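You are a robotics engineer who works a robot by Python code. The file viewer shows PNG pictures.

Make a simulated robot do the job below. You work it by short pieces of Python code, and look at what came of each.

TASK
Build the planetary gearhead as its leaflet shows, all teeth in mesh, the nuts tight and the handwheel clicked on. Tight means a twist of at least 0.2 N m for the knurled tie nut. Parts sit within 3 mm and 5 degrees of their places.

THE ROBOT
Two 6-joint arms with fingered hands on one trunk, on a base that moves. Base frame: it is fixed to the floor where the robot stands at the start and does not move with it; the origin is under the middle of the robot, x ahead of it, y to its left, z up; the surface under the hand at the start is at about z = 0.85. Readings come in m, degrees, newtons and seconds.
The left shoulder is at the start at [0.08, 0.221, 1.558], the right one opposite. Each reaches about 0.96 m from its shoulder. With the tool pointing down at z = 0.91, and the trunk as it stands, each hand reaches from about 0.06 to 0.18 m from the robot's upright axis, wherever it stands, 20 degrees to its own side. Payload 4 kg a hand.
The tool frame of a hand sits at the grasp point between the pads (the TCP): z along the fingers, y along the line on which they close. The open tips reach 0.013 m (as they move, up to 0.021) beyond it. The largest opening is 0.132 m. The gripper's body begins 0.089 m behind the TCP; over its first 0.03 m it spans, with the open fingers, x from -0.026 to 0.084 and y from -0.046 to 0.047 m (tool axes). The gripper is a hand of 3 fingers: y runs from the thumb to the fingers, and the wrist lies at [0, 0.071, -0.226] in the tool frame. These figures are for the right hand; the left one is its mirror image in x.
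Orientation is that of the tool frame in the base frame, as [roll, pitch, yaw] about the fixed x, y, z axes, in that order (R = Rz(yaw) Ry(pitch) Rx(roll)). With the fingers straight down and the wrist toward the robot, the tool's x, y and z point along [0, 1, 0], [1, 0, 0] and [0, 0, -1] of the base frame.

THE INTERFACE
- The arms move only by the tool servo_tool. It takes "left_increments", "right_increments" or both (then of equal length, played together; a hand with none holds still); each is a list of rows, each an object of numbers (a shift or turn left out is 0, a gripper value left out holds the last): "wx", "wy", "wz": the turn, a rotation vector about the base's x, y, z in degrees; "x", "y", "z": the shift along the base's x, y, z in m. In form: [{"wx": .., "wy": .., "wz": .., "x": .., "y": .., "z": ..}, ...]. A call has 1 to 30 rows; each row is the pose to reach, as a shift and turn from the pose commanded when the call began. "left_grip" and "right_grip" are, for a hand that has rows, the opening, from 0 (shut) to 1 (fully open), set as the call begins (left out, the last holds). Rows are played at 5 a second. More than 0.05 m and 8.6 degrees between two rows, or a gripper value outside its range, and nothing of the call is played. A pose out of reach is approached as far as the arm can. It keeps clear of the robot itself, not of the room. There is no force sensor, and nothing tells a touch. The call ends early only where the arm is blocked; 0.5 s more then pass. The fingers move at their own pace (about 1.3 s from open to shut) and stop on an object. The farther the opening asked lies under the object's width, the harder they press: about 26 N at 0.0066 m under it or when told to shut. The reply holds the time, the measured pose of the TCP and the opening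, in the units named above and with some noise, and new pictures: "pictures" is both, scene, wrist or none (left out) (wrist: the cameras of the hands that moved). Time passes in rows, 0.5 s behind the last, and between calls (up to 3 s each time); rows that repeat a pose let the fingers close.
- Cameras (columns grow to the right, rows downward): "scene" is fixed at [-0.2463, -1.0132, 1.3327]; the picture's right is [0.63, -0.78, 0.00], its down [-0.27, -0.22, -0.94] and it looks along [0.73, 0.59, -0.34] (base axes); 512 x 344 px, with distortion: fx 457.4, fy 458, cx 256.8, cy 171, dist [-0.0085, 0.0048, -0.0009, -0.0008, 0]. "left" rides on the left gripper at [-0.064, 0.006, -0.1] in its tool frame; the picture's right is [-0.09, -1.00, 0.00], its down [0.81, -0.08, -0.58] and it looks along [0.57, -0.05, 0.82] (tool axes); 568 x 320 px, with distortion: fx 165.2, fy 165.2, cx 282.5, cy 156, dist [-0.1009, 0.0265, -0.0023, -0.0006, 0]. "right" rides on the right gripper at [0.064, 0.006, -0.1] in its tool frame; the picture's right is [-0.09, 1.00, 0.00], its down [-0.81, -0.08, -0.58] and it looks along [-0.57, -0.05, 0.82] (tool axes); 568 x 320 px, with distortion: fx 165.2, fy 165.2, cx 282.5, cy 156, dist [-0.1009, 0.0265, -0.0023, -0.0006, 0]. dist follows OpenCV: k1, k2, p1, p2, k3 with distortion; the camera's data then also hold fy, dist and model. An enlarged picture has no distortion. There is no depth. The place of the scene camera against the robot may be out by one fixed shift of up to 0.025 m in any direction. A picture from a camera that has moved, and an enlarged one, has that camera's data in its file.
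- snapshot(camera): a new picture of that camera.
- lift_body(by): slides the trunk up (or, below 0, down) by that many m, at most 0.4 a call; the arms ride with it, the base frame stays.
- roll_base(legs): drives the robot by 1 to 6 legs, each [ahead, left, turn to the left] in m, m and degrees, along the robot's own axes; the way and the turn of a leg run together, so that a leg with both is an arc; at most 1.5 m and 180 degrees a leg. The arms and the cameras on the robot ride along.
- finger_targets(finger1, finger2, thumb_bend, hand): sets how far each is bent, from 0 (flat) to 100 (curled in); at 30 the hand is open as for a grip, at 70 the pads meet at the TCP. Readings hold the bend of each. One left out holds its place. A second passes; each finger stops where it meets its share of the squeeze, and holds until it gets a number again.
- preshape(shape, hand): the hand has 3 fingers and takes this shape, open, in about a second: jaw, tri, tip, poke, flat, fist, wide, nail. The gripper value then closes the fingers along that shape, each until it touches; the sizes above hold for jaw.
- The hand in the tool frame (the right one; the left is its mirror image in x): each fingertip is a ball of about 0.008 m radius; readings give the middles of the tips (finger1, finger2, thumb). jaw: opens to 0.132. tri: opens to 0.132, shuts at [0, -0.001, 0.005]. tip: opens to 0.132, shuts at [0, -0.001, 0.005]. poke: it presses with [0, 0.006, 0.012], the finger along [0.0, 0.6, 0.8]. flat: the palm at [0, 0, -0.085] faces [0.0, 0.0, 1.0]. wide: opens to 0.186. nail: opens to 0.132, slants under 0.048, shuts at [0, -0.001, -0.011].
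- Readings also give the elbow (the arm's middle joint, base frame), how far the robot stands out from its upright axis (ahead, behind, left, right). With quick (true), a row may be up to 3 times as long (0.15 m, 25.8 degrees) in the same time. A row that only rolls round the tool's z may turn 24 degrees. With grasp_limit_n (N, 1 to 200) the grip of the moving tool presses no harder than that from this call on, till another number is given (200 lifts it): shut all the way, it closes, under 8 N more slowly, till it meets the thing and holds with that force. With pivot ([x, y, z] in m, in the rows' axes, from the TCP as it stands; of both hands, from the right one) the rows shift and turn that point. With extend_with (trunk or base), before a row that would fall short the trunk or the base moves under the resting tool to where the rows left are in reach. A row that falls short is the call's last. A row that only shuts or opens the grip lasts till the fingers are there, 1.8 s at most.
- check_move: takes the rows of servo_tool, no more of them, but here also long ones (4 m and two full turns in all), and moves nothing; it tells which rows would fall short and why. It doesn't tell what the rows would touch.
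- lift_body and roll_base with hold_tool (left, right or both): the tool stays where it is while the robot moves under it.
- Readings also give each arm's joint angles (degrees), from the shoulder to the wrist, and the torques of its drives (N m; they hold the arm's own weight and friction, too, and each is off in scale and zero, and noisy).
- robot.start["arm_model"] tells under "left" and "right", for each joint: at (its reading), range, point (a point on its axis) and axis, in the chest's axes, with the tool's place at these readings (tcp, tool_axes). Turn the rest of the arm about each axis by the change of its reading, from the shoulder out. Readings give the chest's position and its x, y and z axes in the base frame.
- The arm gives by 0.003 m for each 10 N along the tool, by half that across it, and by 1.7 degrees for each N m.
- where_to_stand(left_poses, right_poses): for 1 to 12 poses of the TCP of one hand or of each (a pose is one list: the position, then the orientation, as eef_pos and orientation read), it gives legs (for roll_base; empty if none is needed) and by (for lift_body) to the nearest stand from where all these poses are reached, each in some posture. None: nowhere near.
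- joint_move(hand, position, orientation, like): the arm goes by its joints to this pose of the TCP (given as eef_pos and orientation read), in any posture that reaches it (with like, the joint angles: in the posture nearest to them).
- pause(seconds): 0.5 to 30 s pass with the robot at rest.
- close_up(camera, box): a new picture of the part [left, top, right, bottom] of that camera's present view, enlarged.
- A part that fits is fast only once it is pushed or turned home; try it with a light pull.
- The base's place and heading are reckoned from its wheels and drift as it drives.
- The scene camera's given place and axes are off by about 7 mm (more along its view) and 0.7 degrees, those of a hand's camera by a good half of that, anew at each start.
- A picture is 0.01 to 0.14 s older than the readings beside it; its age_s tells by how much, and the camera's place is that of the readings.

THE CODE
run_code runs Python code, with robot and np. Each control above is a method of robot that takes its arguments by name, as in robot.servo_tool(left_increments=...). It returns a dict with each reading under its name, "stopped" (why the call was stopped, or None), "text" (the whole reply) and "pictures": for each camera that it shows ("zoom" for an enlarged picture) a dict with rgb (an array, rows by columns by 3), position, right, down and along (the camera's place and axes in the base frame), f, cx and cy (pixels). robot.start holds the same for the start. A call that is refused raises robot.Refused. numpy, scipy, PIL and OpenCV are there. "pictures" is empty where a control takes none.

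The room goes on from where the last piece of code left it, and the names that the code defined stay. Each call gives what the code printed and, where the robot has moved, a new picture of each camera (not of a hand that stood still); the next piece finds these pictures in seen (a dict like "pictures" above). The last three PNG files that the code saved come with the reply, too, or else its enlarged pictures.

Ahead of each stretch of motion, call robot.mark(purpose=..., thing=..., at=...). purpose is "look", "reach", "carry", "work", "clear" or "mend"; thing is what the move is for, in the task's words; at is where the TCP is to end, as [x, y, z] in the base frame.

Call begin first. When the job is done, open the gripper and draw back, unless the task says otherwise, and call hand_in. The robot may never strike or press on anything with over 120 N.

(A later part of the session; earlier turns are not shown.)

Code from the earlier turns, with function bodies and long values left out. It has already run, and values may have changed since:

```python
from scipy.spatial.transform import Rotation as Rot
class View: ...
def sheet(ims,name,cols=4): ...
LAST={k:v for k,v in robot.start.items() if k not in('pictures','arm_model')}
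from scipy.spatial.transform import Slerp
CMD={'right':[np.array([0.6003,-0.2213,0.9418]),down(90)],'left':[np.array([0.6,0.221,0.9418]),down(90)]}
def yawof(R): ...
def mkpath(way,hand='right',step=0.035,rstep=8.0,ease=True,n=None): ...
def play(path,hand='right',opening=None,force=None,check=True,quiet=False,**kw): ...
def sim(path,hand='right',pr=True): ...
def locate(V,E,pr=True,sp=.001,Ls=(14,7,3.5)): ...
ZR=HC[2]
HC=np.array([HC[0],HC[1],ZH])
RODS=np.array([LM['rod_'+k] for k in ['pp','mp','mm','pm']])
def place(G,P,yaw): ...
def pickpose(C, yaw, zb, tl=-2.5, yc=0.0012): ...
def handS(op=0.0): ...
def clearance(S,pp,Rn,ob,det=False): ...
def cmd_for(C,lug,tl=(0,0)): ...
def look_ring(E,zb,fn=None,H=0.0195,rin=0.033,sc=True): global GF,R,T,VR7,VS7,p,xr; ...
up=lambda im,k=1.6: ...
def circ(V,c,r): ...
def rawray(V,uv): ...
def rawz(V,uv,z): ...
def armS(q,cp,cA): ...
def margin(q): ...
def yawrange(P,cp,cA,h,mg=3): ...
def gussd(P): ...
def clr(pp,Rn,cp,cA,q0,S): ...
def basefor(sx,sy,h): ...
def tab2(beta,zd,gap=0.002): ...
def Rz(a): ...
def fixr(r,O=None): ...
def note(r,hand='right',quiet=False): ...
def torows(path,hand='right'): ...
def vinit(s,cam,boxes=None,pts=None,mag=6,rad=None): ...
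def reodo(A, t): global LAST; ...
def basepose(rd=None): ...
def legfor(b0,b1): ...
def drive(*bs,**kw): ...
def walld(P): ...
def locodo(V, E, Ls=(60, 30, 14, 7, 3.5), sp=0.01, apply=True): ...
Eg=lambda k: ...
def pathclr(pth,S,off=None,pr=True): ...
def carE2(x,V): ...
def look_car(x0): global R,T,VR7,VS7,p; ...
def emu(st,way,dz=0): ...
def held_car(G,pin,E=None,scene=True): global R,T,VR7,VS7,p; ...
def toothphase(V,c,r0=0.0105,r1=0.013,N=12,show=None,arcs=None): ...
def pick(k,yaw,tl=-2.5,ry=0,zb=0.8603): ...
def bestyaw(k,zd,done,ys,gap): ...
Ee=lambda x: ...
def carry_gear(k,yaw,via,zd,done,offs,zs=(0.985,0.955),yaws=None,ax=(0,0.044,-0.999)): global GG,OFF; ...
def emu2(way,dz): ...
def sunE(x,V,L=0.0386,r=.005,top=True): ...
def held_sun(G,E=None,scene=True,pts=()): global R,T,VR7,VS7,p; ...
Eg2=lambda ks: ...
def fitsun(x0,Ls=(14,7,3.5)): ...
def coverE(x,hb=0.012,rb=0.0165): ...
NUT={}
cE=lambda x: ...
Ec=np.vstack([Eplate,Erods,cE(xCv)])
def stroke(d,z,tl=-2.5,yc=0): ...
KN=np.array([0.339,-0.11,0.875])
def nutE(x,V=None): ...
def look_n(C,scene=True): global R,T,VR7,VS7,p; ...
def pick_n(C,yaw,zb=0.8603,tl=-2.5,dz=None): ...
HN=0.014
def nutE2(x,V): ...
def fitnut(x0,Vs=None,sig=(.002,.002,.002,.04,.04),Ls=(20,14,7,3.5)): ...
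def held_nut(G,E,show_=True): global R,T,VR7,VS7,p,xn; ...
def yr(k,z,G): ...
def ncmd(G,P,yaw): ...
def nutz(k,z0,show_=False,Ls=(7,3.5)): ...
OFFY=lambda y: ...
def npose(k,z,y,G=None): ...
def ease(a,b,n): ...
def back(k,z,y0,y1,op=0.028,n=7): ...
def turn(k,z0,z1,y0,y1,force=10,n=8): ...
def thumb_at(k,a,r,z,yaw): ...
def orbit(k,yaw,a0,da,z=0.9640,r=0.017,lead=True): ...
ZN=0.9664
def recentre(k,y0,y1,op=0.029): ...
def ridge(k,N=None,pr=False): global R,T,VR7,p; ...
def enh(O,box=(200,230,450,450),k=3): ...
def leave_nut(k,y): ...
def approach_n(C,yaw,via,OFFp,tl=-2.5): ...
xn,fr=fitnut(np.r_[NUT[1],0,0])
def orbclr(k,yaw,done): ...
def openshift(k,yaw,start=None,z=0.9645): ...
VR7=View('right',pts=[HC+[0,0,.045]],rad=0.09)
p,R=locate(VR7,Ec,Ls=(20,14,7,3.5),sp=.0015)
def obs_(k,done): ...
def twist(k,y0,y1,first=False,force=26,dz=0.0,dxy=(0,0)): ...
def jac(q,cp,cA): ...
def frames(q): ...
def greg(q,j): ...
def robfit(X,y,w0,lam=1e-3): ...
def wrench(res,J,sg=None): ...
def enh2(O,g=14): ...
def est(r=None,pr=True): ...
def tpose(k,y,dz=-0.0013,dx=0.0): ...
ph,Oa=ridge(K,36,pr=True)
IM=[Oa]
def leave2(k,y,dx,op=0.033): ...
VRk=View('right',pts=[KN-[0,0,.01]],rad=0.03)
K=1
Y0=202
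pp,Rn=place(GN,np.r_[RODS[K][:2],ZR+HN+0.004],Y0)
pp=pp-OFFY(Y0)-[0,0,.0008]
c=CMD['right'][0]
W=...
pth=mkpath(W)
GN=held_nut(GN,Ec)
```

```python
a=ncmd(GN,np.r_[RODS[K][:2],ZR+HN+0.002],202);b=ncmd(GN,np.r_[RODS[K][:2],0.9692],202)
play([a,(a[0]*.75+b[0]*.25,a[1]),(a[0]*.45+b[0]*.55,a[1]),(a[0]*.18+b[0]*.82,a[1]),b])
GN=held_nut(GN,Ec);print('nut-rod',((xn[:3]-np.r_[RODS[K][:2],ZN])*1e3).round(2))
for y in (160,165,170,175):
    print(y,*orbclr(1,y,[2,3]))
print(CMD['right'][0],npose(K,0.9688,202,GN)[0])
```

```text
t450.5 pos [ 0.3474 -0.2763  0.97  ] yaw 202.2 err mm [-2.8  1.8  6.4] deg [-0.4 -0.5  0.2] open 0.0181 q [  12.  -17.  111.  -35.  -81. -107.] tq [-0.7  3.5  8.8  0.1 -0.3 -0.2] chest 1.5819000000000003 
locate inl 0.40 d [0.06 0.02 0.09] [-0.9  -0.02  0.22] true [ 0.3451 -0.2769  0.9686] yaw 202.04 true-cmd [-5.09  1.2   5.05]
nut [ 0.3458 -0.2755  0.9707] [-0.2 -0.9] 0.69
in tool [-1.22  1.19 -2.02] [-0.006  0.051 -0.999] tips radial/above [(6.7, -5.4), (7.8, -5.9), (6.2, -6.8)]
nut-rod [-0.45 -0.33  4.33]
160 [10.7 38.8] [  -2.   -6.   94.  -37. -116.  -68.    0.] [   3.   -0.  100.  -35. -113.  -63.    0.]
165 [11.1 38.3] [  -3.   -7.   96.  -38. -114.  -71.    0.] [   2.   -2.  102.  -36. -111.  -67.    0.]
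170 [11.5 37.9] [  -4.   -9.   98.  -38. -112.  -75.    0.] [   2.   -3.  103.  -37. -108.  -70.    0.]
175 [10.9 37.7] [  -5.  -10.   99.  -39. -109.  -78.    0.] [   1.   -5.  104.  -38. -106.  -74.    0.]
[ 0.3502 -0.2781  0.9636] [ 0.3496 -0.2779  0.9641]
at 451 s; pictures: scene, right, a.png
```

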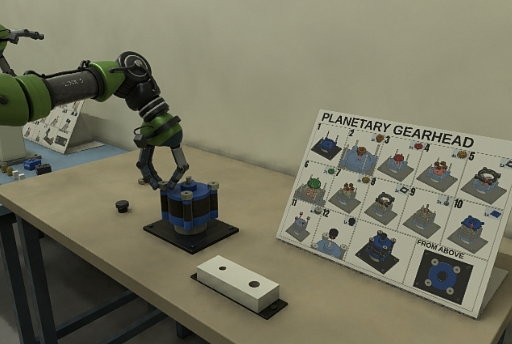

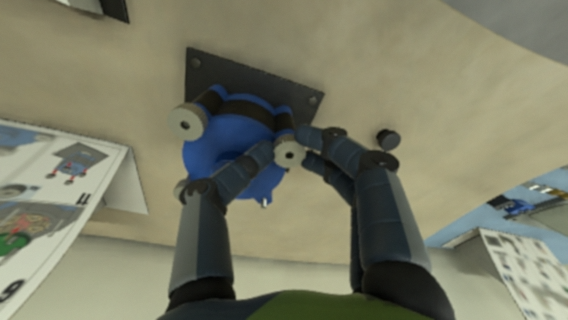

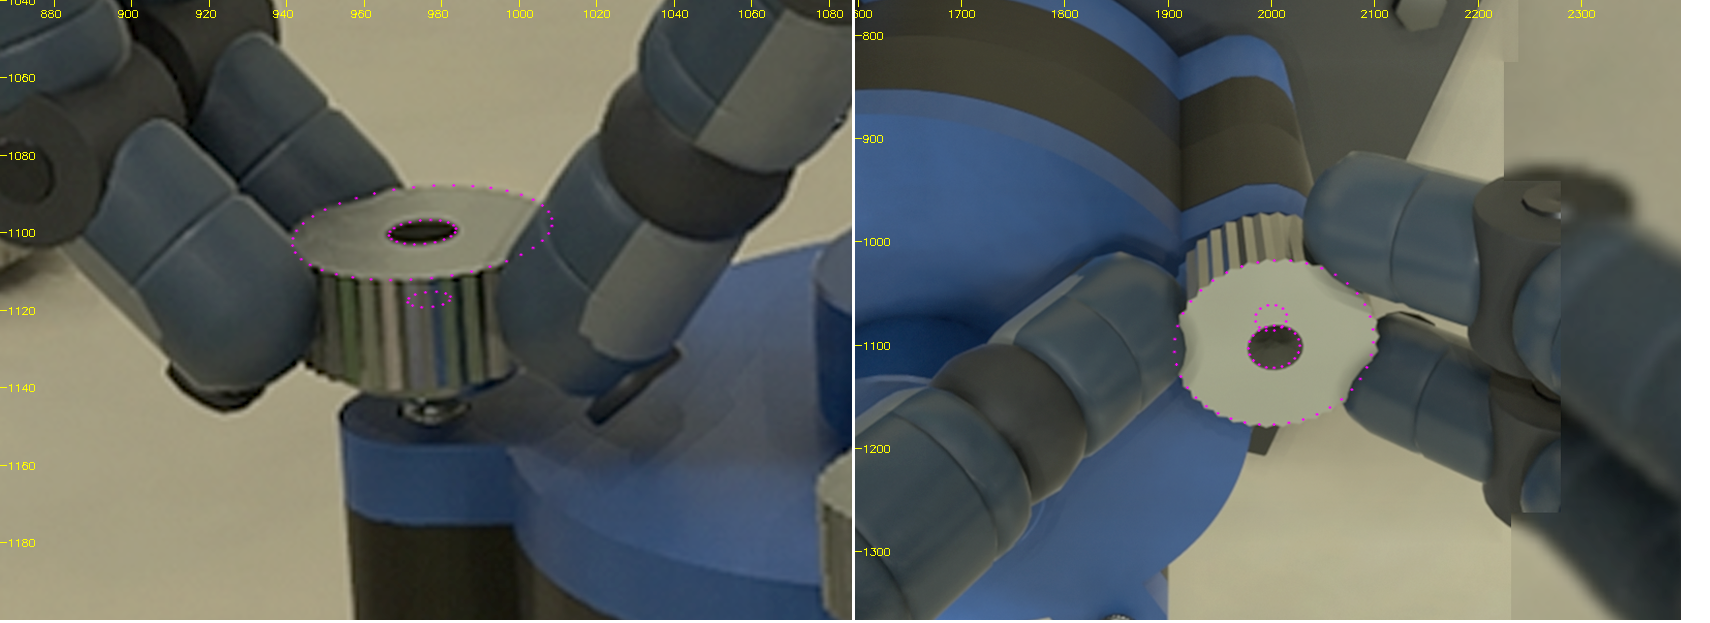

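```python
robot.mark(purpose='work',thing='knurled tie nut',at=[float(RODS[K][0]),float(RODS[K][1]),0.967])
YO=172;ys=ease(202,YO,4)
play([npose(K,0.9686-0.0002*(202-y)/30,y,GN) for y in ys],opening=0.0,force=10,quick=True)
print('nut top over seat',round((nutz(K,0.9705)-ZN)*1e3,2))
play(openshift(K,YO,z=0.9640)+orbit(K,YO,YO+90,720,z=0.9632),opening=0.107)
z,im=nutz(K,0.9692,True,Ls=(14,7,3.5));print('nut top over seat',round((z-ZN)*1e3,2),LAST['right_fingertips'])
VR7=View('right',pts=[HC+[0,0,.045]],rad=0.09);p,R=locate(VR7,Ec,Ls=(20,14,7,3.5),sp=.0015);T=p+np.array(LAST['right_fingertips'])@R.T
print('thumb r,z',np.linalg.norm(T[2,:2]-RODS[K][:2]),T[2,2]);sheet([im],'a.png')
```

```text
t451.9 pos [ 0.3451 -0.2765  0.9687] yaw 172.3 err mm [-3.6  0.8  5. ] deg [-0.4 -0.5  0.5] open 0.0162 q [  11.  -12.  107.  -37. -100.  -83.] tq [ 0.4  4.5  7.6 -0.1 -0.3 -0.1] chest 1.5818000000000003 
nut top over seat 4.0
t457.5 pos [ 0.3516 -0.2277  0.9683] yaw 172.2 err mm [-5.5  2.5  4.1] deg [-0.4 -0.1  0.3] open 0.1068 q [   0.   -9.  103.  -39. -107.  -76.] tq [ 0.5  5.1 10.  -0.2 -0.2 -0.1] chest 1.5819000000000003 
nut top over seat 2.75 [[0.0124, 0.0611, 0.0052], [-0.0121, 0.0615, 0.0054], [0.0, -0.0656, 0.0033]]
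locate inl 0.45 d [ 0.04 -0.07  0.08] [-1.65 -0.17  0.37] true [ 0.3511 -0.2289  0.9676] yaw 172.11 true-cmd [-6.05  1.38  3.44]
thumb r,z 0.01921845386166675 0.9648870951028956
at 457 s; pictures: scene, right, a.png
```

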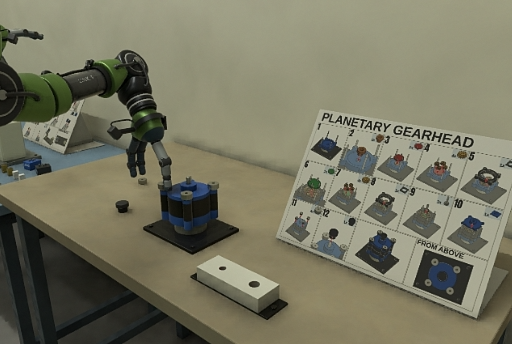

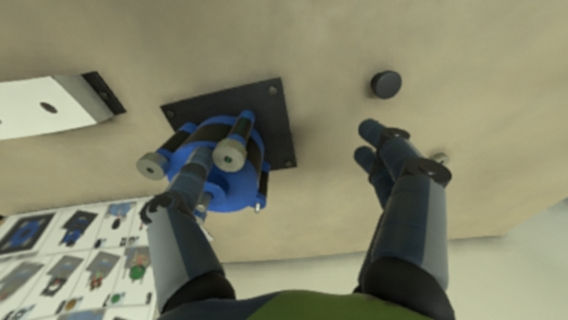

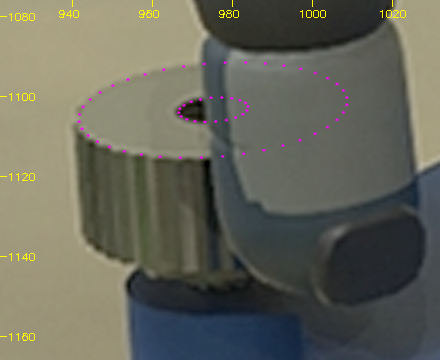

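```python
play(orbit(K,YO,YO+90,720,z=0.9628,lead=False)+orbit(K,YO,YO+90,360,z=0.9622,lead=False)+orbit(K,YO,YO+90,360,z=0.9620,lead=False))
z,im=nutz(K,0.9665,True,Ls=(14,7,3.5));print('nut top over seat',round((z-ZN)*1e3,2),LAST['right_fingertips']);sheet([im],'a.png')
def rec2(k,y0,y1,lift=0.0,n=7):
    c,Rc=CMD['right'];e=tpose(k,y0+6);pth=[(c+(e[0]-c)*s+[0,0,lift*h],Slerp([0,1],Rot.from_matrix([Rc,e[1]]))(s).as_matrix()) for s,h in ((0.45,.15),(0.85,.5),(1,.85))]
    ys=ease(y0+6,y1,n);hs=np.interp(ys,[y0,y0+20,y1-14,y1-3,y1],[.8,1,1,.45,.2])
    pth+=[(tpose(k,y)[0]+[0,0,lift*h],tpose(k,y)[1]) for y,h in zip(ys,hs)]
    if lift: pth+=[tpose(k,y1)]
    return pth
pth=rec2(K,YO,252,0.016,6)
for P_,R_ in pth: print(P_.round(4),round(yawof(R_)),np.round(clearance(handS(6),P_+OFFY(yawof(R_)),R_,obs_(1,[2,3]),True),1))
```

```text
t464.2 pos [ 0.353  -0.2285  0.9685] yaw 172.2 err mm [-4.1  1.8  5.3] deg [-0.4 -0.1  0.3] open 0.107 q [   0.   -9.  103.  -39. -107.  -75.] tq [-0.4  5.4 10.1  0.  -0.3 -0.2] chest 1.5819000000000003 
t466.9 pos [ 0.3533 -0.2302  0.9665] yaw 172.2 err mm [-3.9  0.1  3.5] deg [-0.4 -0.1  0.3] open 0.106 q [   0.   -9.  103.  -39. -107.  -76.] tq [ 1.   5.8 10.3 -0.1 -0.3 -0.1] chest 1.5813000000000001 
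nut top over seat -0.04 [[0.0124, 0.0611, 0.0052], [-0.0121, 0.0615, 0.0054], [0.0003, -0.0656, 0.003]]
[ 0.3538 -0.2514  0.9652] 175 [23.6 44.7]
[ 0.3507 -0.2701  0.9706] 177 [16.6 31.3]
[ 0.3496 -0.2772  0.9762] 178 [16.  28.5]
[ 0.3497 -0.2772  0.9776] 186 [13.5 29.6]
[ 0.3501 -0.2773  0.9786] 200 [ 9.6 33. ]
[ 0.3504 -0.2773  0.9786] 215 [ 7.2 38. ]
[ 0.3514 -0.2773  0.9786] 230 [ 7.  44.2]
[ 0.3521 -0.2772  0.9732] 244 [ 6.4 40.5]
[ 0.3522 -0.2771  0.9658] 252 [ 5.3 34.3]
[ 0.3522 -0.2771  0.9626] 252 [ 4.3 32.6]
at 467 s; pictures: scene, a.png
```

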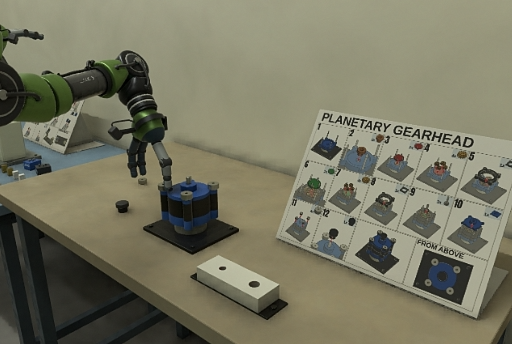

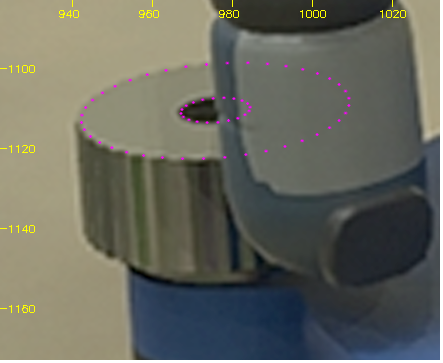

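```python
play([thumb_at(K,YO+90-8,0.026,0.9625,YO),thumb_at(K,YO+90,0.036,0.9630,YO)])
play(rec2(K,YO,252,0.016,6),opening=0.029,quick=True);est()
ph,Oa=ridge(K,36,pr=True);print('nut in tool',(R.T@(np.r_[RODS[K][:2],ZN]-p)*1e3).round(1));sheet([Oa],'a.png')
```

```text
t467.9 pos [ 0.3497 -0.248   0.9682] yaw 172.3 err mm [-4.9  1.1  4.2] deg [-0.3 -0.2  0.4] open 0.1063 q [   4.  -10.  104.  -40. -105.  -78.] tq [ 0.6  5.5  9.7 -0.6 -0.6 -0.1] chest 1.5818000000000003 
t470.3 pos [ 0.3487 -0.2763  0.9662] yaw 252.0 err mm [-3.5  0.8  3.6] deg [ 0.  -0.4  0.2] open 0.028 q [  20.  -22.  114.   -9.  -56. -164.] tq [ 0.1  2.5 10.3  0.1 -0.2 -0.3] chest 1.5818000000000003 
   res [-0.33 -0.37 -0.22  0.08 -0.26 -0.09] F tool [-0.1  1.3 -0.5] T -0.12 tips [[12.2, 21.5, 3.9], [-11.7, 22.2, 4.3], [0.0, -23.1, 4.4]] [61.0, 61.0, 61.0]
locate inl 0.46 d [ 0.06  0.   -0.  ] [-0.08  0.41  0.28] true [ 0.3466 -0.2751  0.9657] yaw 251.86 true-cmd [-5.62  1.99  3.17]
knurl phase 2.9 of 10.0 amp 3.1 | hand yaw 251.9 tips r,z [(24.4, -3.8), (25.3, -4.0), (23.1, -6.0)]
nut in tool [ 0.1  0.4 -0.7]
at 471 s; pictures: scene, right, a.png
```

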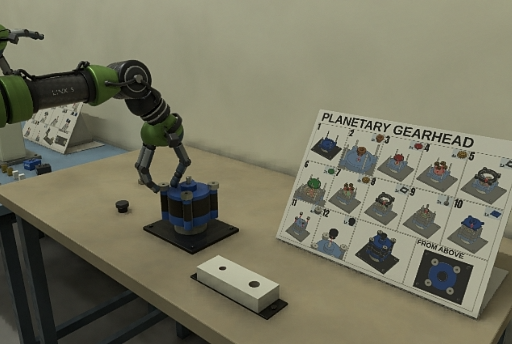

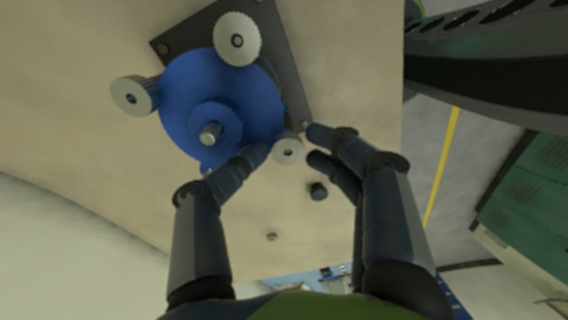

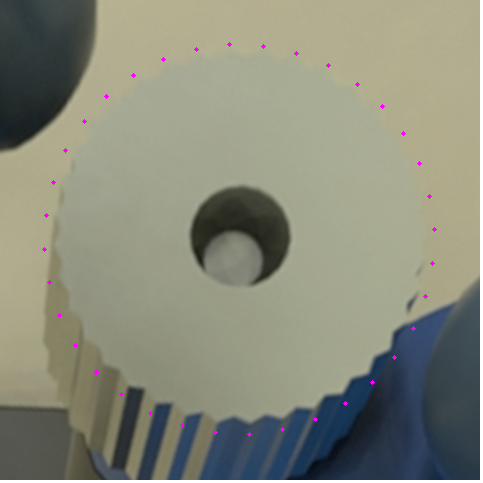

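```python
def chk(k):
    est();ph,O=ridge(k,36);nt=R.T@(np.r_[RODS[k][:2],ZN]-p)*1e3;print('nut in tool',nt.round(1));return ph,O,nt
play([tpose(K,252)]+[tpose(K,y,dx=np.interp(y,[204,228],[-0.003,0])) for y in np.linspace(252,204,7)],opening=0.0,force=200)
ph,O,nt=chk(K);IM=[O];sheet(IM,'a.png')
```

```text
t473.7 pos [ 0.3478 -0.2742  0.9658] yaw 204.1 err mm [-5.1  1.9  3.2] deg [-0.2 -0.2  0.3] open 0.0139 q [  11.  -17.  110.  -35.  -80. -108.] tq [-0.   4.  11.  -0.  -0.3  0.1] chest 1.5811000000000002 
   res [-0.47  0.31  0.84  0.41 -0.01  0.26] F tool [-0.9  2.1 -1.4] T 0.20 tips [[11.7, 12.9, 4.5], [-12.3, 12.0, 5.3], [-0.8, -15.2, 2.7]] [67.0, 68.0, 65.0]
knurl phase 1.0 of 10.0 amp 1.3 | hand yaw 204.2 tips r,z [(16.5, -5.1), (17.5, -5.7), (15.8, -4.3)]
nut in tool [ 0.5  1.  -1. ]
at 474 s; pictures: scene, right, a.png
```

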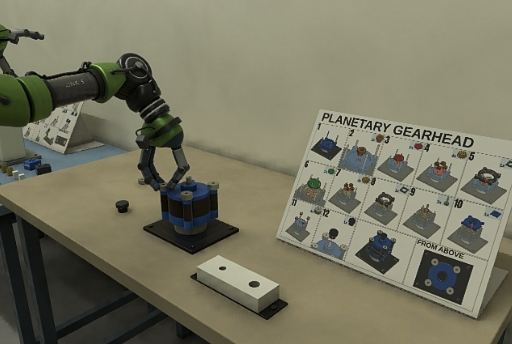

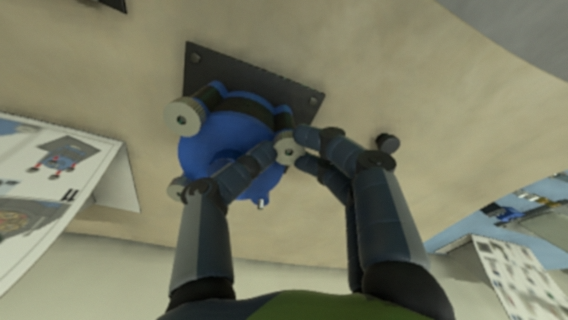

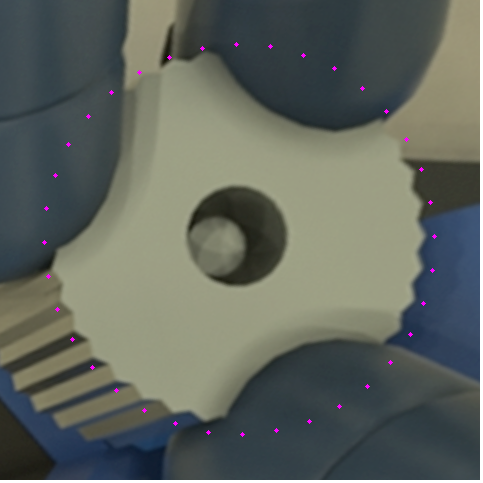

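```python
def finish(k,y,ph,steps):
    IM=[]
    for dx in steps:
        y-=8;play([tpose(k,y,dx=dx)]);ph2,O,nt=chk(k);IM.append(O);d=(ph-ph2+1.5)%10-1.5;ph=ph2;print('   nut turned %.1f'%d)
        if nt[0]>2.6 or (d<2.5 and dx<-0.0065): break
    sheet(IM,'a.png');return y,dx,ph
y,dx,ph=finish(K,204,ph,(-0.005,-0.007,-0.0085,-0.0095))
```

```text
t474.5 pos [ 0.3479 -0.2743  0.9658] yaw 196.1 err mm [-6.9  1.6  3.2] deg [-0.3  0.2  0.3] open 0.0139 q [  10.  -15.  109.  -37.  -86. -102.] tq [-0.7  6.7 12.1  0.1  0.6  0.4] chest 1.5815000000000001 
   res [-1.15  2.68  2.03  0.59  0.95  0.55] F tool [-4.9  2.  -1.3] T 0.11 tips [[11.7, 12.9, 4.5], [-12.3, 12.0, 5.3], [-0.8, -15.2, 2.7]] [67.0, 68.0, 65.0]
knurl phase 3.8 of 10.0 amp 0.9 | hand yaw 196.2 tips r,z [(16.0, -5.3), (17.6, -6.0), (16.2, -4.6)]
nut in tool [ 1.1  1.1 -1.2]
   nut turned 7.2
t475.7 pos [ 0.3479 -0.2743  0.9658] yaw 188.3 err mm [-8.8  2.   3.2] deg [-0.7  0.1  0.5] open 0.0137 q [ 10. -14. 108. -38. -91. -95.] tq [-0.7  7.4 14.   0.1  1.3  0.6] chest 1.5809000000000002 
   res [-1.11  3.1   3.96  0.54  1.7   0.73] F tool [-7.2  2.  -1. ] T -0.01 tips [[11.7, 12.9, 4.5], [-12.3, 12.0, 5.3], [-0.8, -15.2, 2.7]] [67.0, 68.0, 65.0]
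knurl phase 8.2 of 10.0 amp 1.0 | hand yaw 188.2 tips r,z [(15.9, -5.4), (18.1, -6.1), (16.0, -4.5)]
nut in tool [ 1.3  1.  -1.2]
   nut turned 5.5
t476.4 pos [ 0.3471 -0.2763  0.9661] yaw 180.4 err mm [-11.    0.9   3.5] deg [-0.3  0.2  0.6] open 0.0137 q [ 10. -12. 106. -38. -96. -89.] tq [-0.8 10.7 13.6 -0.4  2.2  0.9] chest 1.5823000000000003 
   res [-1.2   6.11  3.61  0.11  2.61  1.04] F tool [-11.4   1.1   0.4] T -0.06 tips [[11.7, 12.9, 4.5], [-12.3, 12.0, 5.3], [-0.8, -15.2, 2.7]] [67.0, 68.0, 65.0]
knurl phase 5.0 of 10.0 amp 2.2 | hand yaw 180.4 tips r,z [(16.2, -5.2), (17.5, -5.9), (16.0, -4.4)]
nut in tool [ 0.8  1.3 -1.1]
   nut turned 3.3
t477.1 pos [ 0.3458 -0.2775  0.9654] yaw 172.5 err mm [-13.1   1.    2.8] deg [-0.5  0.2  0.7] open 0.0142 q [  11.  -11.  105.  -38. -100.  -83.] tq [ 2.  12.1 15.9 -1.7  2.9  1.3] chest 1.5806000000000002 
   res [ 1.59  7.25  5.95 -1.22  3.35  1.46] F tool [-15.1  -3.1  -0.5] T 0.01 tips [[12.2, 12.6, 4.0], [-12.5, 13.1, 5.3], [-0.8, -15.2, 2.7]] [68.0, 67.0, 65.0]
knurl phase 1.4 of 10.0 amp 2.1 | hand yaw 172.4 tips r,z [(16.3, -5.2), (17.8, -6.3), (16.5, -4.8)]
nut in tool [ 0.4  1.6 -1.5]
   nut turned 3.6
at 477 s; pictures: scene, right, a.png
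```

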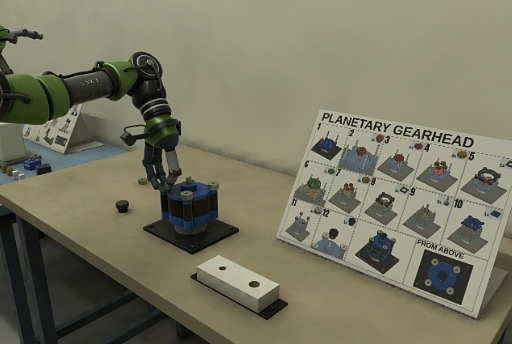

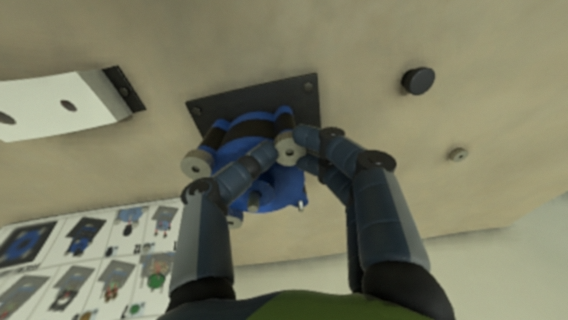

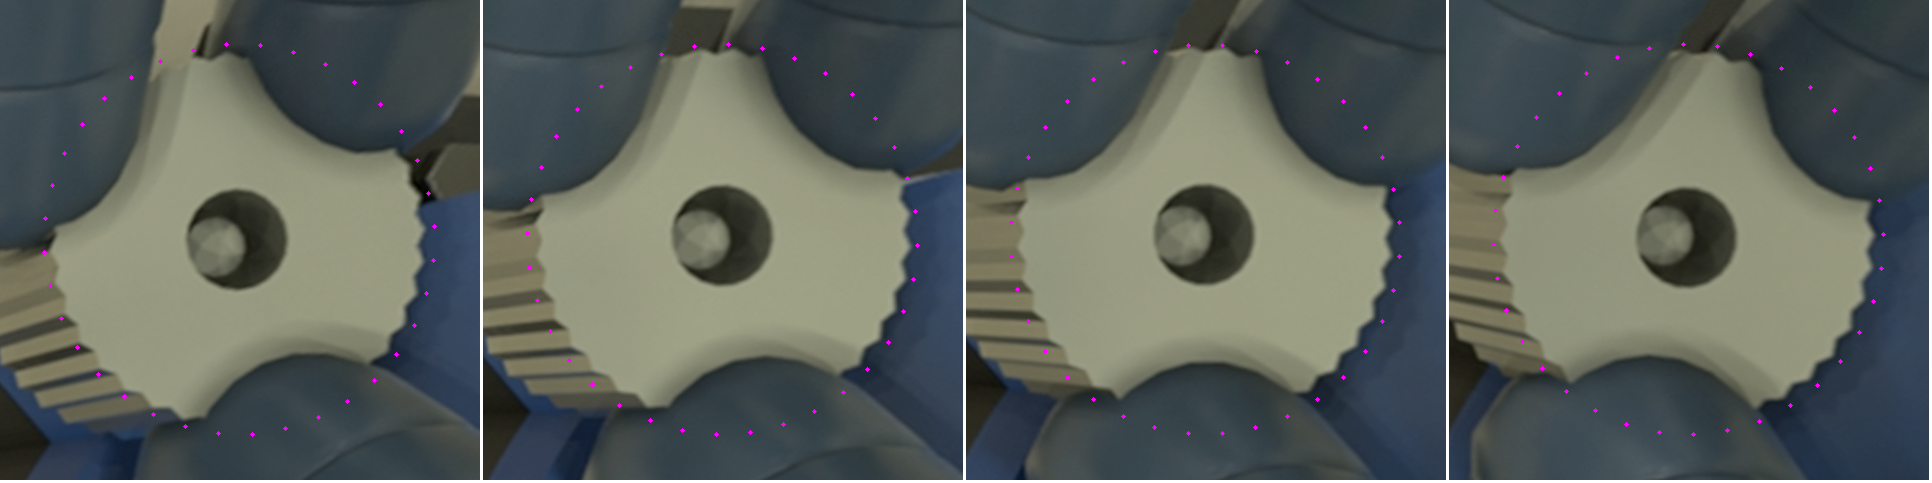

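```python
leave2(1,172,-0.0095)
c=CMD['right'][0]
for yw in (215,225,235,245):
    pp,Rn=pickpose(NUT[3],yw,0.8603);via=[(c+[0.004,0.018,0.014],176,0.02),(np.array([0.41,-0.14,0.985]),172+(yw-172)*.55,0.045)]
    pth=mkpath(via+[(pp+[0.004,0,.05],Rn),(pp+[0.004,-0.001,-0.003],Rn)]);Q=sim(pth);print(yw,robot.check_move(right_increments=torows(pth))['text'].split('\n')[0][:150])
```

```text
t478.4 pos [ 0.3466 -0.2755  0.9827] yaw 172.0 err mm [-3.9  1.7  4.1] deg [-0.4 -0.4  0.2] open 0.032 q [  10.  -12.  109.  -38. -102.  -84.] tq [ 0.8  4.8  9.8 -0.5 -0.7 -0.2] chest 1.5826000000000002 
n 13 min [ -21.  -10.   27.  -41. -105.  -87.    0.] max [  8.7  33.6 108.3 -38.  -67.4 -71.3   0. ]
215 every row is in reach
n 13 min [ -20.  -10.   35.  -42. -104.  -91.    0.] max [  8.6  29.6 108.3 -38.3 -63.9 -81.    0. ]
225 every row is in reach
n 14 min [ -20.  -10.   40.  -42. -104.  -99.    0.] max [  8.6  26.5 108.3 -37.7 -59.3 -85.4   0. ]
235 every row is in reach
n 14 min [ -20.  -10.   44.  -41. -104. -109.    0.] max [  8.4  24.  108.3 -35.8 -54.1 -85.4   0. ]
245 every row is in reach
at 478 s; pictures: scene, right
```

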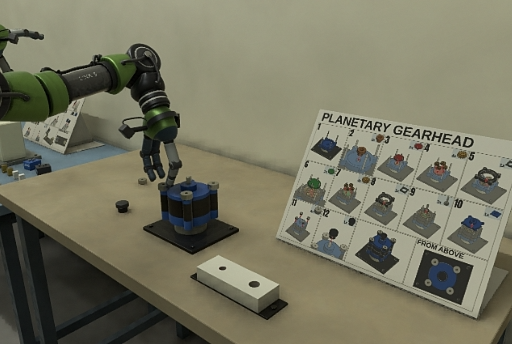

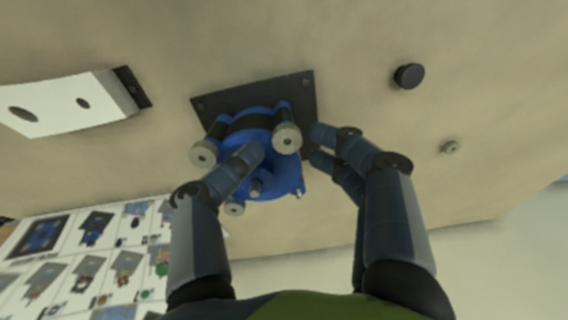

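```python
approach_n(NUT[3],222,[(c+[0.004,0.016,0.012],176,0.02),(np.array([0.415,-0.14,0.98]),200,0.045)],np.array([-0.0045,0.0015,0.003]))
```

```text
n 16 min [ -20.  -10.   42.  -40. -104.  -90.    0.] max [  8.5  27.2 108.2 -38.3 -69.8 -82.6   0. ]
t482.8 pos [0.5019 0.011  0.8849] yaw 222.3 err mm [-3.1  0.6  4.4] deg [-0.1 -0.5  0.3] open 0.0318 q [-21.  24.  48. -40. -72. -84.] tq [ 1.8 12.   8.7 -0.4 -0.5 -0.2] chest 1.5807000000000002 
inl 0.53 d [ 0.4  4.8 -0.7] true [0.5015 0.0153 0.8834] true-cmd [-3.5  4.9  2.8] nut in tool [ 3.1 -1.1 18.2] tips over table [27.9 28.3 27.2]
at 483 s; pictures: scene, right, a.png
```

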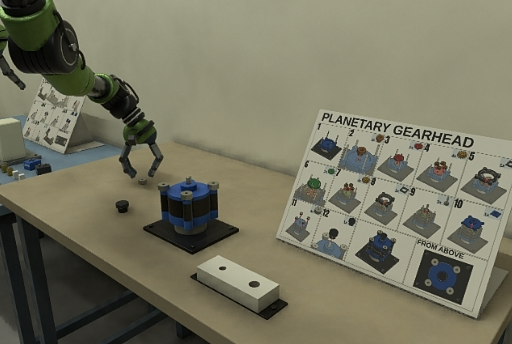

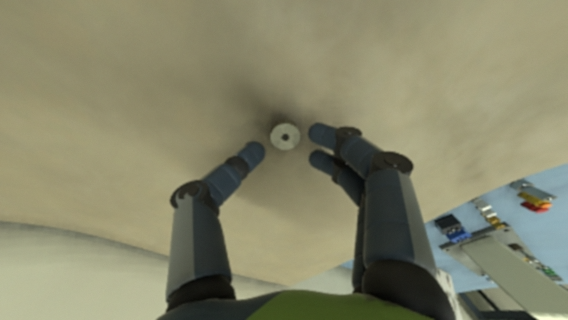

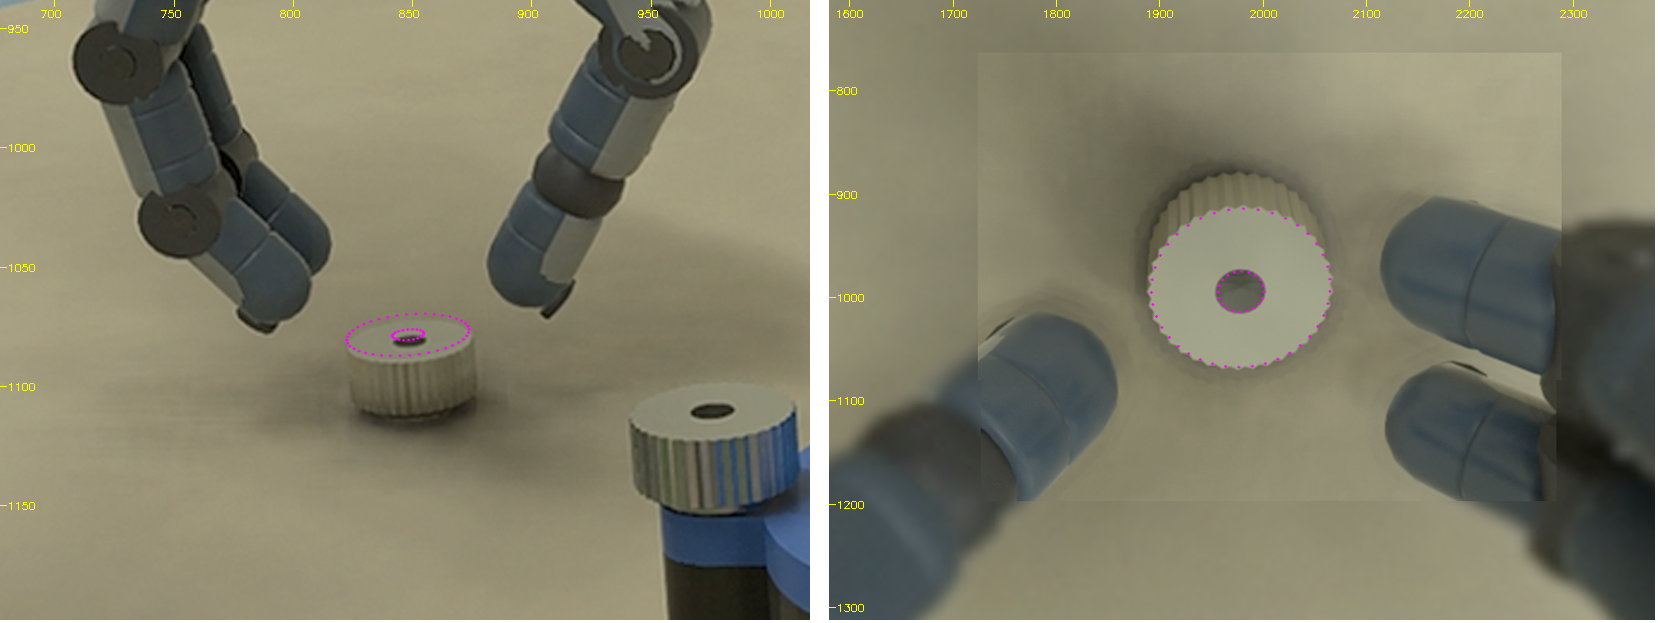

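```python
pick_n(NUT[3],222,dz=0.003)
K=0;Y0=204;GN=(np.array([-0.0008,0.001,-0.0015]),np.array([0,0.05,-0.998]))
pp,Rn=place(GN,np.r_[RODS[K][:2],ZR+HN+0.004],Y0);pp=pp-OFFY(Y0)-[0,0,.0008];c=CMD['right'][0]
W=[(c+[0,0,.012],None,0.012),(c+[-0.008,-0.03,.06],None,.04),(np.array([0.46,-0.15,0.972]),Rn,0.045),(pp+[0.005,0.018,0.013],Rn,0.035),(pp+[0,0,0.005],Rn,0.012),(pp,Rn,0.005)]
pth=mkpath(W);Q=sim(pth)
robot.mark(purpose='carry',thing='knurled tie nut',at=[float(RODS[K][0]),float(RODS[K][1]),0.967])
play(pth);GN=held_nut(GN,Ec);print('nut-rod',((xn[:3]-np.r_[RODS[K][:2],ZR+HN])*1e3).round(2))
```

```text
t484.3 pos [0.5006 0.0089 0.8656] yaw 222.3 err mm [-2.6  0.9  4.7] deg [-0.1 -0.5  0.3] open 0.0318 q [-21.  26.  41. -41. -68. -80.] tq [ 0.  12.5  7.9 -0.4 -0.3 -0.1] chest 1.5807000000000002 
t485.7 pos [0.4988 0.0084 0.8656] yaw 222.3 err mm [-4.4  0.5  4.7] deg [-0.1 -0.5  0.3] open 0.0168 q [-21.  26.  41. -41. -68. -80.] tq [ 0.5 12.7  7.2 -0.3 -0.4 -0.2] chest 1.5806000000000002 
[[0.0124, 0.0167, 0.005], [-0.0117, 0.0176, 0.0047], [-0.0004, -0.0153, 0.0044]] [65.0, 64.0, 66.0]
n 13 min [ -20.   -4.   39.  -41.  -91. -113.    0.] max [ 12.9  27.7 102.3 -34.2 -67.7 -80.9   0. ]
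t489.4 pos [ 0.4228 -0.2798  0.9805] yaw 204.5 err mm [-3.6  0.6  3.7] deg [-0.5 -0.3  0.5] open 0.0167 q [  12.   -5.  102.  -35.  -82. -112.] tq [-0.7  6.  11.  -0.6 -0.3 -0.2] chest 1.5818000000000003 
locate inl 0.41 d [ 0.22  0.09 -0.09] [-1.28 -0.21  0.69] true [ 0.4219 -0.2797  0.9802] yaw 204.10 true-cmd [-4.54  0.71  3.46]
nut [ 0.4204 -0.2776  0.981 ] [-0.6 -1.2] 0.67
in tool [ 0.47  2.58 -0.69] [ 0.014  0.061 -0.998] tips radial/above [(6.8, -4.6), (7.5, -4.6), (5.6, -5.9)]
nut-rod [-2.33  0.38  3.3 ]
at 489 s; pictures: scene, right, a.png
```

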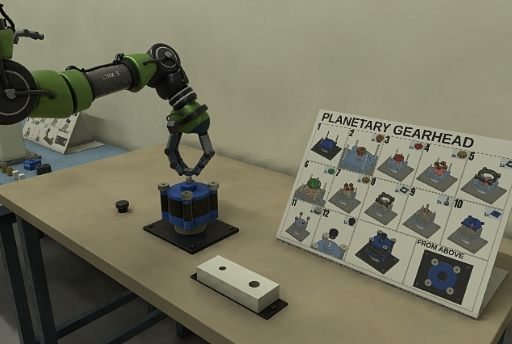

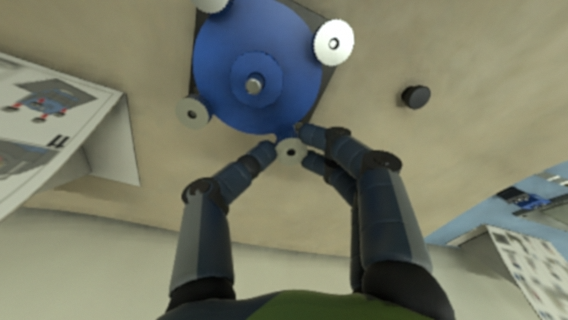

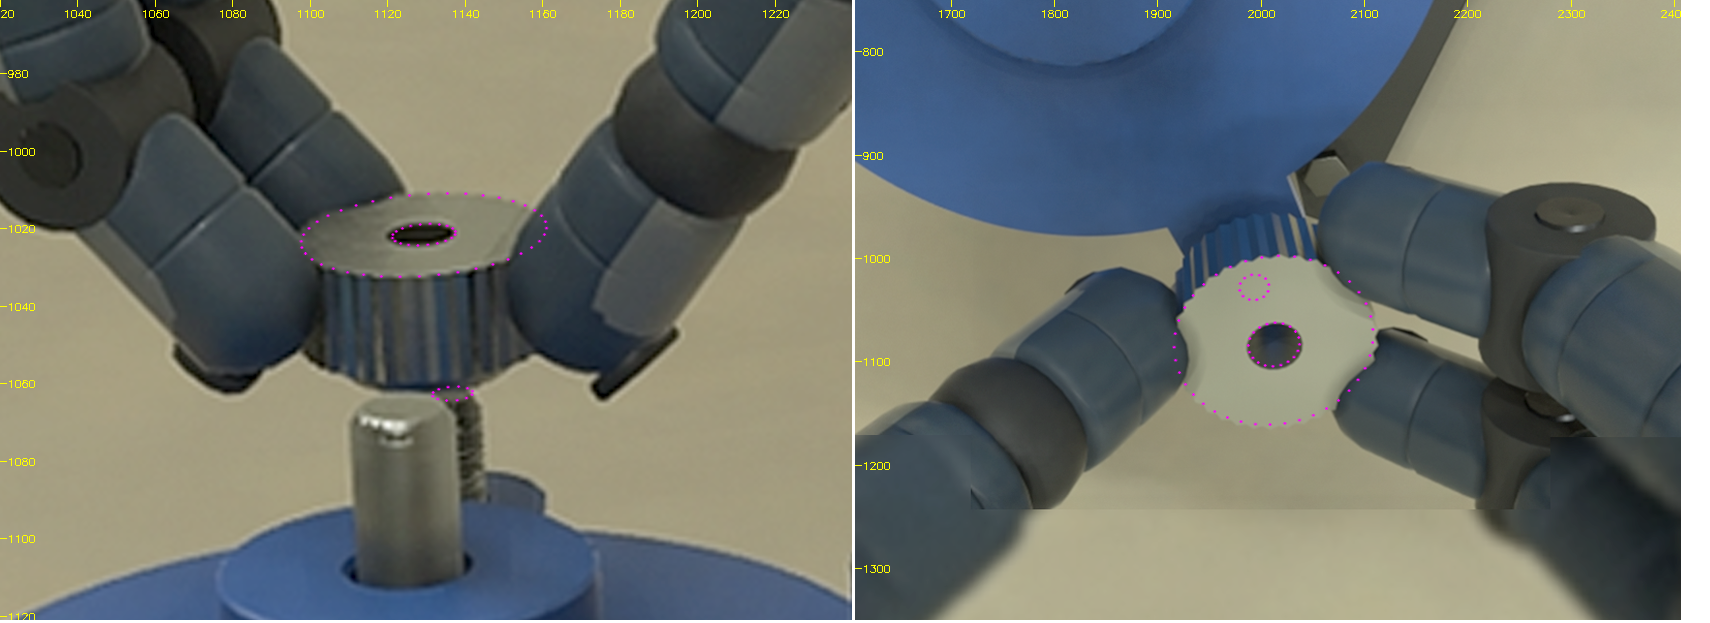

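```python
a=ncmd(GN,np.r_[RODS[K][:2],ZR+HN+0.0012],204)
play([a]);GN=held_nut(GN,Ec);off=(xn[:3]-np.r_[RODS[K][:2],ZR+HN])*1e3;print('nut-rod',off.round(2))
if np.hypot(*off[:2])<1.2:
    a=ncmd(GN,np.r_[RODS[K][:2],ZR+HN-0.0003],204);b=ncmd(GN,np.r_[RODS[K][:2],0.9692],204)
    play([a,(a[0]*.6+b[0]*.4,a[1]),(a[0]*.22+b[0]*.78,a[1]),b])
    GN=held_nut(GN,Ec);print('nut-rod',((xn[:3]-np.r_[RODS[K][:2],ZN])*1e3).round(2))
for y in (165,170,175,180): print(y,*orbclr(0,y,[1,2,3]))
```

```text
t490.1 pos [ 0.424  -0.2784  0.9797] yaw 204.5 err mm [-4.7  2.4  5.1] deg [-0.1 -0.4  0.5] open 0.0167 q [  13.   -4.  101.  -34.  -83. -113.] tq [ 1.   7.2 10.5 -0.3 -0.2 -0.2] chest 1.5818000000000003 
locate inl 0.41 d [ 0.    0.11 -0.11] [ 0.58 -0.08  0.67] true [ 0.4236 -0.2797  0.9782] yaw 204.11 true-cmd [-5.16  1.14  3.59]
nut [ 0.4222 -0.2775  0.9789] [ 0.3 -0.2] 0.63
in tool [ 0.39  2.59 -0.54] [ 0.017  0.063 -0.998] tips radial/above [(6.8, -4.4), (7.5, -4.5), (5.6, -5.7)]
nut-rod [-0.56  0.48  1.2 ]
t491.3 pos [ 0.4239 -0.2804  0.9702] yaw 203.9 err mm [-5.4  0.9  5.3] deg [-0.1 -0.2  0. ] open 0.0166 q [  13.   -4.   99.  -34.  -82. -112.] tq [ 1.6  6.4  9.3 -0.2 -0.  -0.2] chest 1.5819000000000003 
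locate inl 0.38 d [ 0.14  0.18 -0.08] [-0.99 -0.23  0.7 ] true [ 0.4238 -0.2802  0.9694] yaw 203.72 true-cmd [-5.46  1.11  4.53]
nut [ 0.4224 -0.2785  0.9705] [ 0.2 -0.4] 0.66
in tool [ 0.64  2.15 -0.9 ] [ 0.026  0.064 -0.998] tips radial/above [(7.1, -4.6), (7.4, -5.2), (5.3, -5.8)]
nut-rod [-0.32 -0.55  4.08]
165 [ 7.1 38.3] [   0.    4.   82.  -38. -111.  -72.    0.] [   5.   10.   89.  -37. -108.  -69.    0.]
170 [ 7.1 38. ] [  -0.    3.   84.  -39. -109.  -76.    0.] [   4.    8.   91.  -38. -106.  -72.    0.]
175 [ 7.3 37.8] [  -1.    1.   87.  -39. -106.  -80.    0.] [   4.    6.   93.  -39. -103.  -76.    0.]
180 [ 7.8 37.7] [  -1.   -1.   89.  -40. -103.  -84.    0.] [   3.    5.   95.  -39. -100.  -80.    0.]
at 491 s; pictures: scene, right, a.png
```

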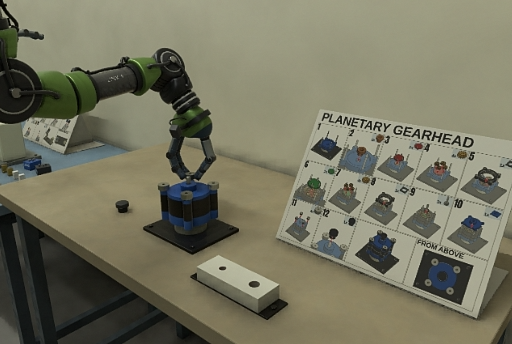

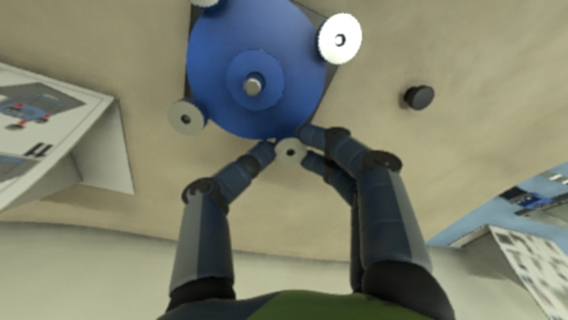

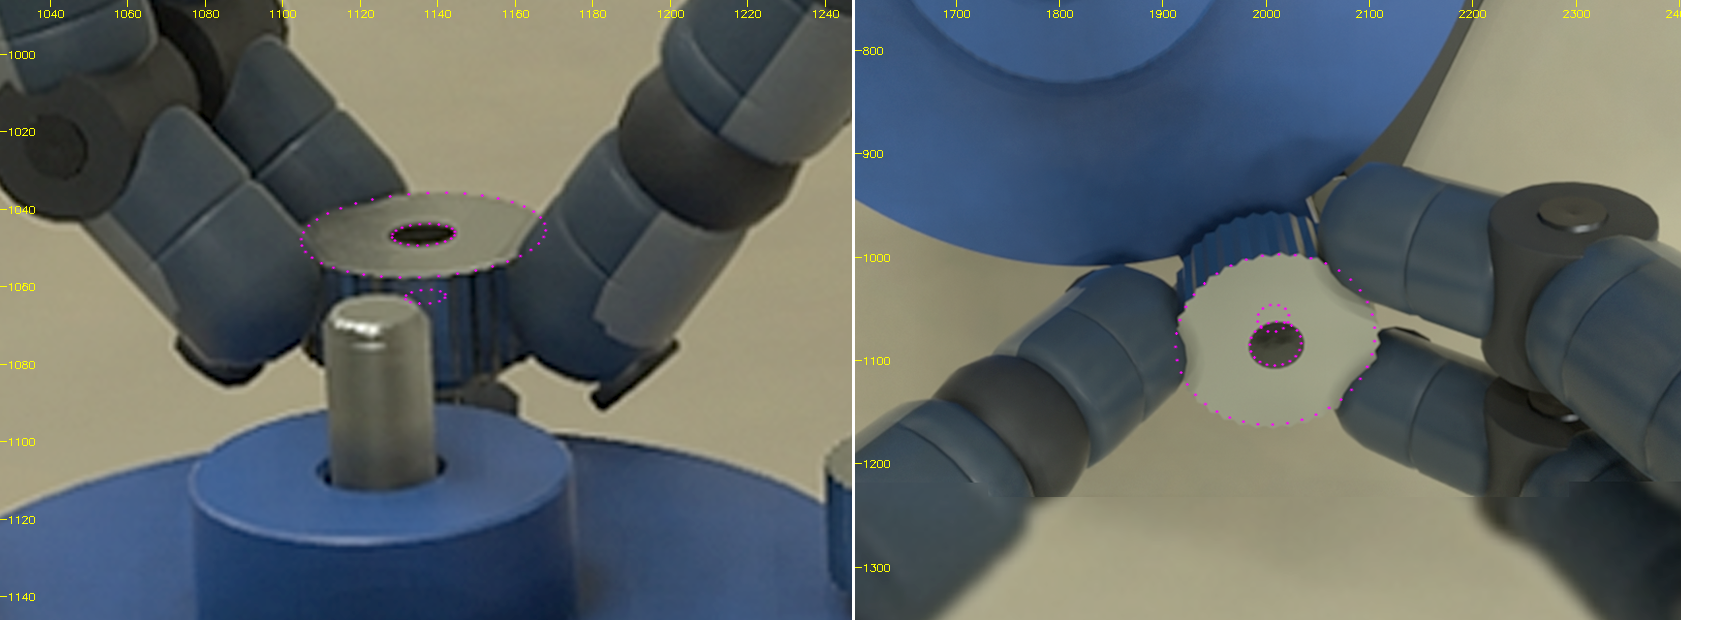

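```python
robot.mark(purpose='work',thing='knurled tie nut',at=[float(RODS[K][0]),float(RODS[K][1]),0.967])
YO=176;ys=ease(204,YO,4)
play([npose(K,0.9685-0.0002*(204-y)/30,y,GN) for y in ys],opening=0.0,force=10,quick=True)
print('nut top over seat',round((nutz(K,0.9705)-ZN)*1e3,2))
play(openshift(K,YO,z=0.9640)+orbit(K,YO,YO+90,720,z=0.9632),opening=0.107)
z,im=nutz(K,0.9692,True,Ls=(14,7,3.5));print('nut top over seat',round((z-ZN)*1e3,2),LAST['right_fingertips'])
VR7=View('right',pts=[HC+[0,0,.045]],rad=0.09);p,R=locate(VR7,Ec,Ls=(20,14,7,3.5),sp=.0015);T=p+np.array(LAST['right_fingertips'])@R.T
print('thumb r,z',np.linalg.norm(T[2,:2]-RODS[K][:2]),T[2,2]);sheet([im],'a.png')
```

```text
t492.6 pos [ 0.4225 -0.2796  0.97  ] yaw 176.3 err mm [-4.6  1.8  5.3] deg [-0.3 -0.4  0.5] open 0.017 q [ 13.   0.  95. -37. -98. -89.] tq [-0.6  6.8  8.6  0.1 -0.4 -0. ] chest 1.5819000000000003 
nut top over seat 3.76
t498.2 pos [ 0.4267 -0.2315  0.9674] yaw 176.0 err mm [-3.7  1.4  3.2] deg [-0.5 -0.2  0.1] open 0.109 q [   3.    1.   93.  -40. -103.  -80.] tq [ 0.7  9.2  9.5  0.1 -0.2 -0.2] chest 1.5822000000000003 
nut top over seat 2.67 [[0.0118, 0.0607, 0.0051], [-0.0119, 0.0613, 0.0062], [-0.0001, -0.0652, 0.0032]]
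locate inl 0.42 d [-0.12 -0.09 -0.05] [-1.41  0.55  0.47] true [ 0.4248 -0.2317  0.967 ] yaw 175.83 true-cmd [-5.62  1.09  2.78]
thumb r,z 0.01895796740903638 0.9645765226926174
at 498 s; pictures: scene, right, a.png
```

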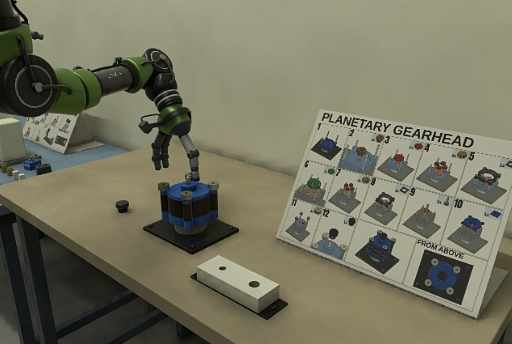

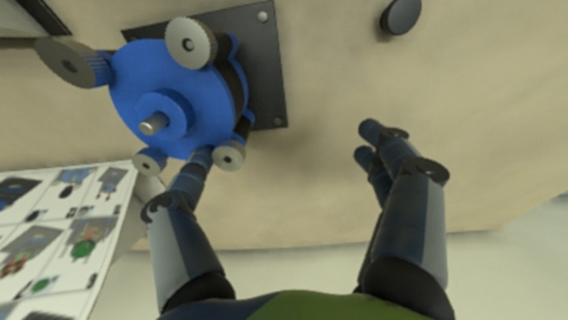

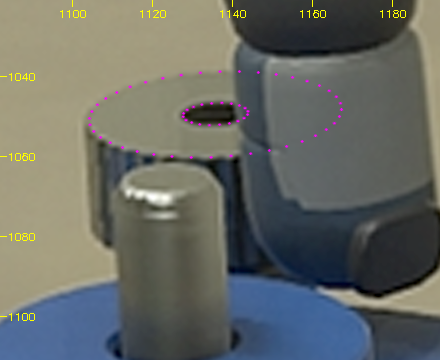

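```python
play(orbit(K,YO,YO+90,720,z=0.9630,lead=False)+orbit(K,YO,YO+90,360,z=0.9624,lead=False)+orbit(K,YO,YO+90,360,z=0.9622,lead=False))
z,im=nutz(K,0.9665,True,Ls=(14,7,3.5));print('nut top over seat',round((z-ZN)*1e3,2),LAST['right_fingertips']);sheet([im],'a.png')
pth=rec2(K,YO,252,0.0,6)
for P_,R_ in pth: print(P_.round(4),round(yawof(R_)),np.round(clearance(handS(6),P_+OFFY(yawof(R_)),R_,obs_(0,[1,2,3]),True),1))
```

```text
t504.9 pos [ 0.425  -0.2316  0.9665] yaw 176.0 err mm [-5.4  1.2  3.1] deg [-0.5 -0.2  0.1] open 0.1091 q [   3.    1.   92.  -40. -103.  -80.] tq [-0.4  7.9  9.   0.  -0.3 -0.2] chest 1.5822000000000003 
t507.6 pos [ 0.4252 -0.2321  0.9669] yaw 176.0 err mm [-5.2  0.7  3.7] deg [-0.5 -0.2  0.1] open 0.1088 q [   3.    1.   93.  -40. -103.  -80.] tq [ 0.   7.5  9.7 -0.1 -0.4 -0.2] chest 1.5822000000000003 
nut top over seat -0.15 [[0.0118, 0.0607, 0.0051], [-0.0119, 0.0613, 0.0062], [-0.0001, -0.0652, 0.0031]]
[ 0.4285 -0.2541  0.9629] 179 [24.2 43.5]
[ 0.4268 -0.273   0.9627] 181 [15.9 26.9]
[ 0.4262 -0.2801  0.9626] 182 [14.  20.8]
[ 0.4263 -0.2801  0.9626] 189 [18.  21.8]
[ 0.4266 -0.2802  0.9626] 203 [24.7 26.4]
[ 0.427  -0.2802  0.9626] 217 [24.4 29.9]
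[ 0.428  -0.2801  0.9626] 231 [18.2 23.9]
[ 0.4286 -0.2801  0.9626] 245 [12.4 20.9]
[ 0.4287 -0.28    0.9626] 252 [ 9.3 20.9]
at 509 s; pictures: scene, a.png
```

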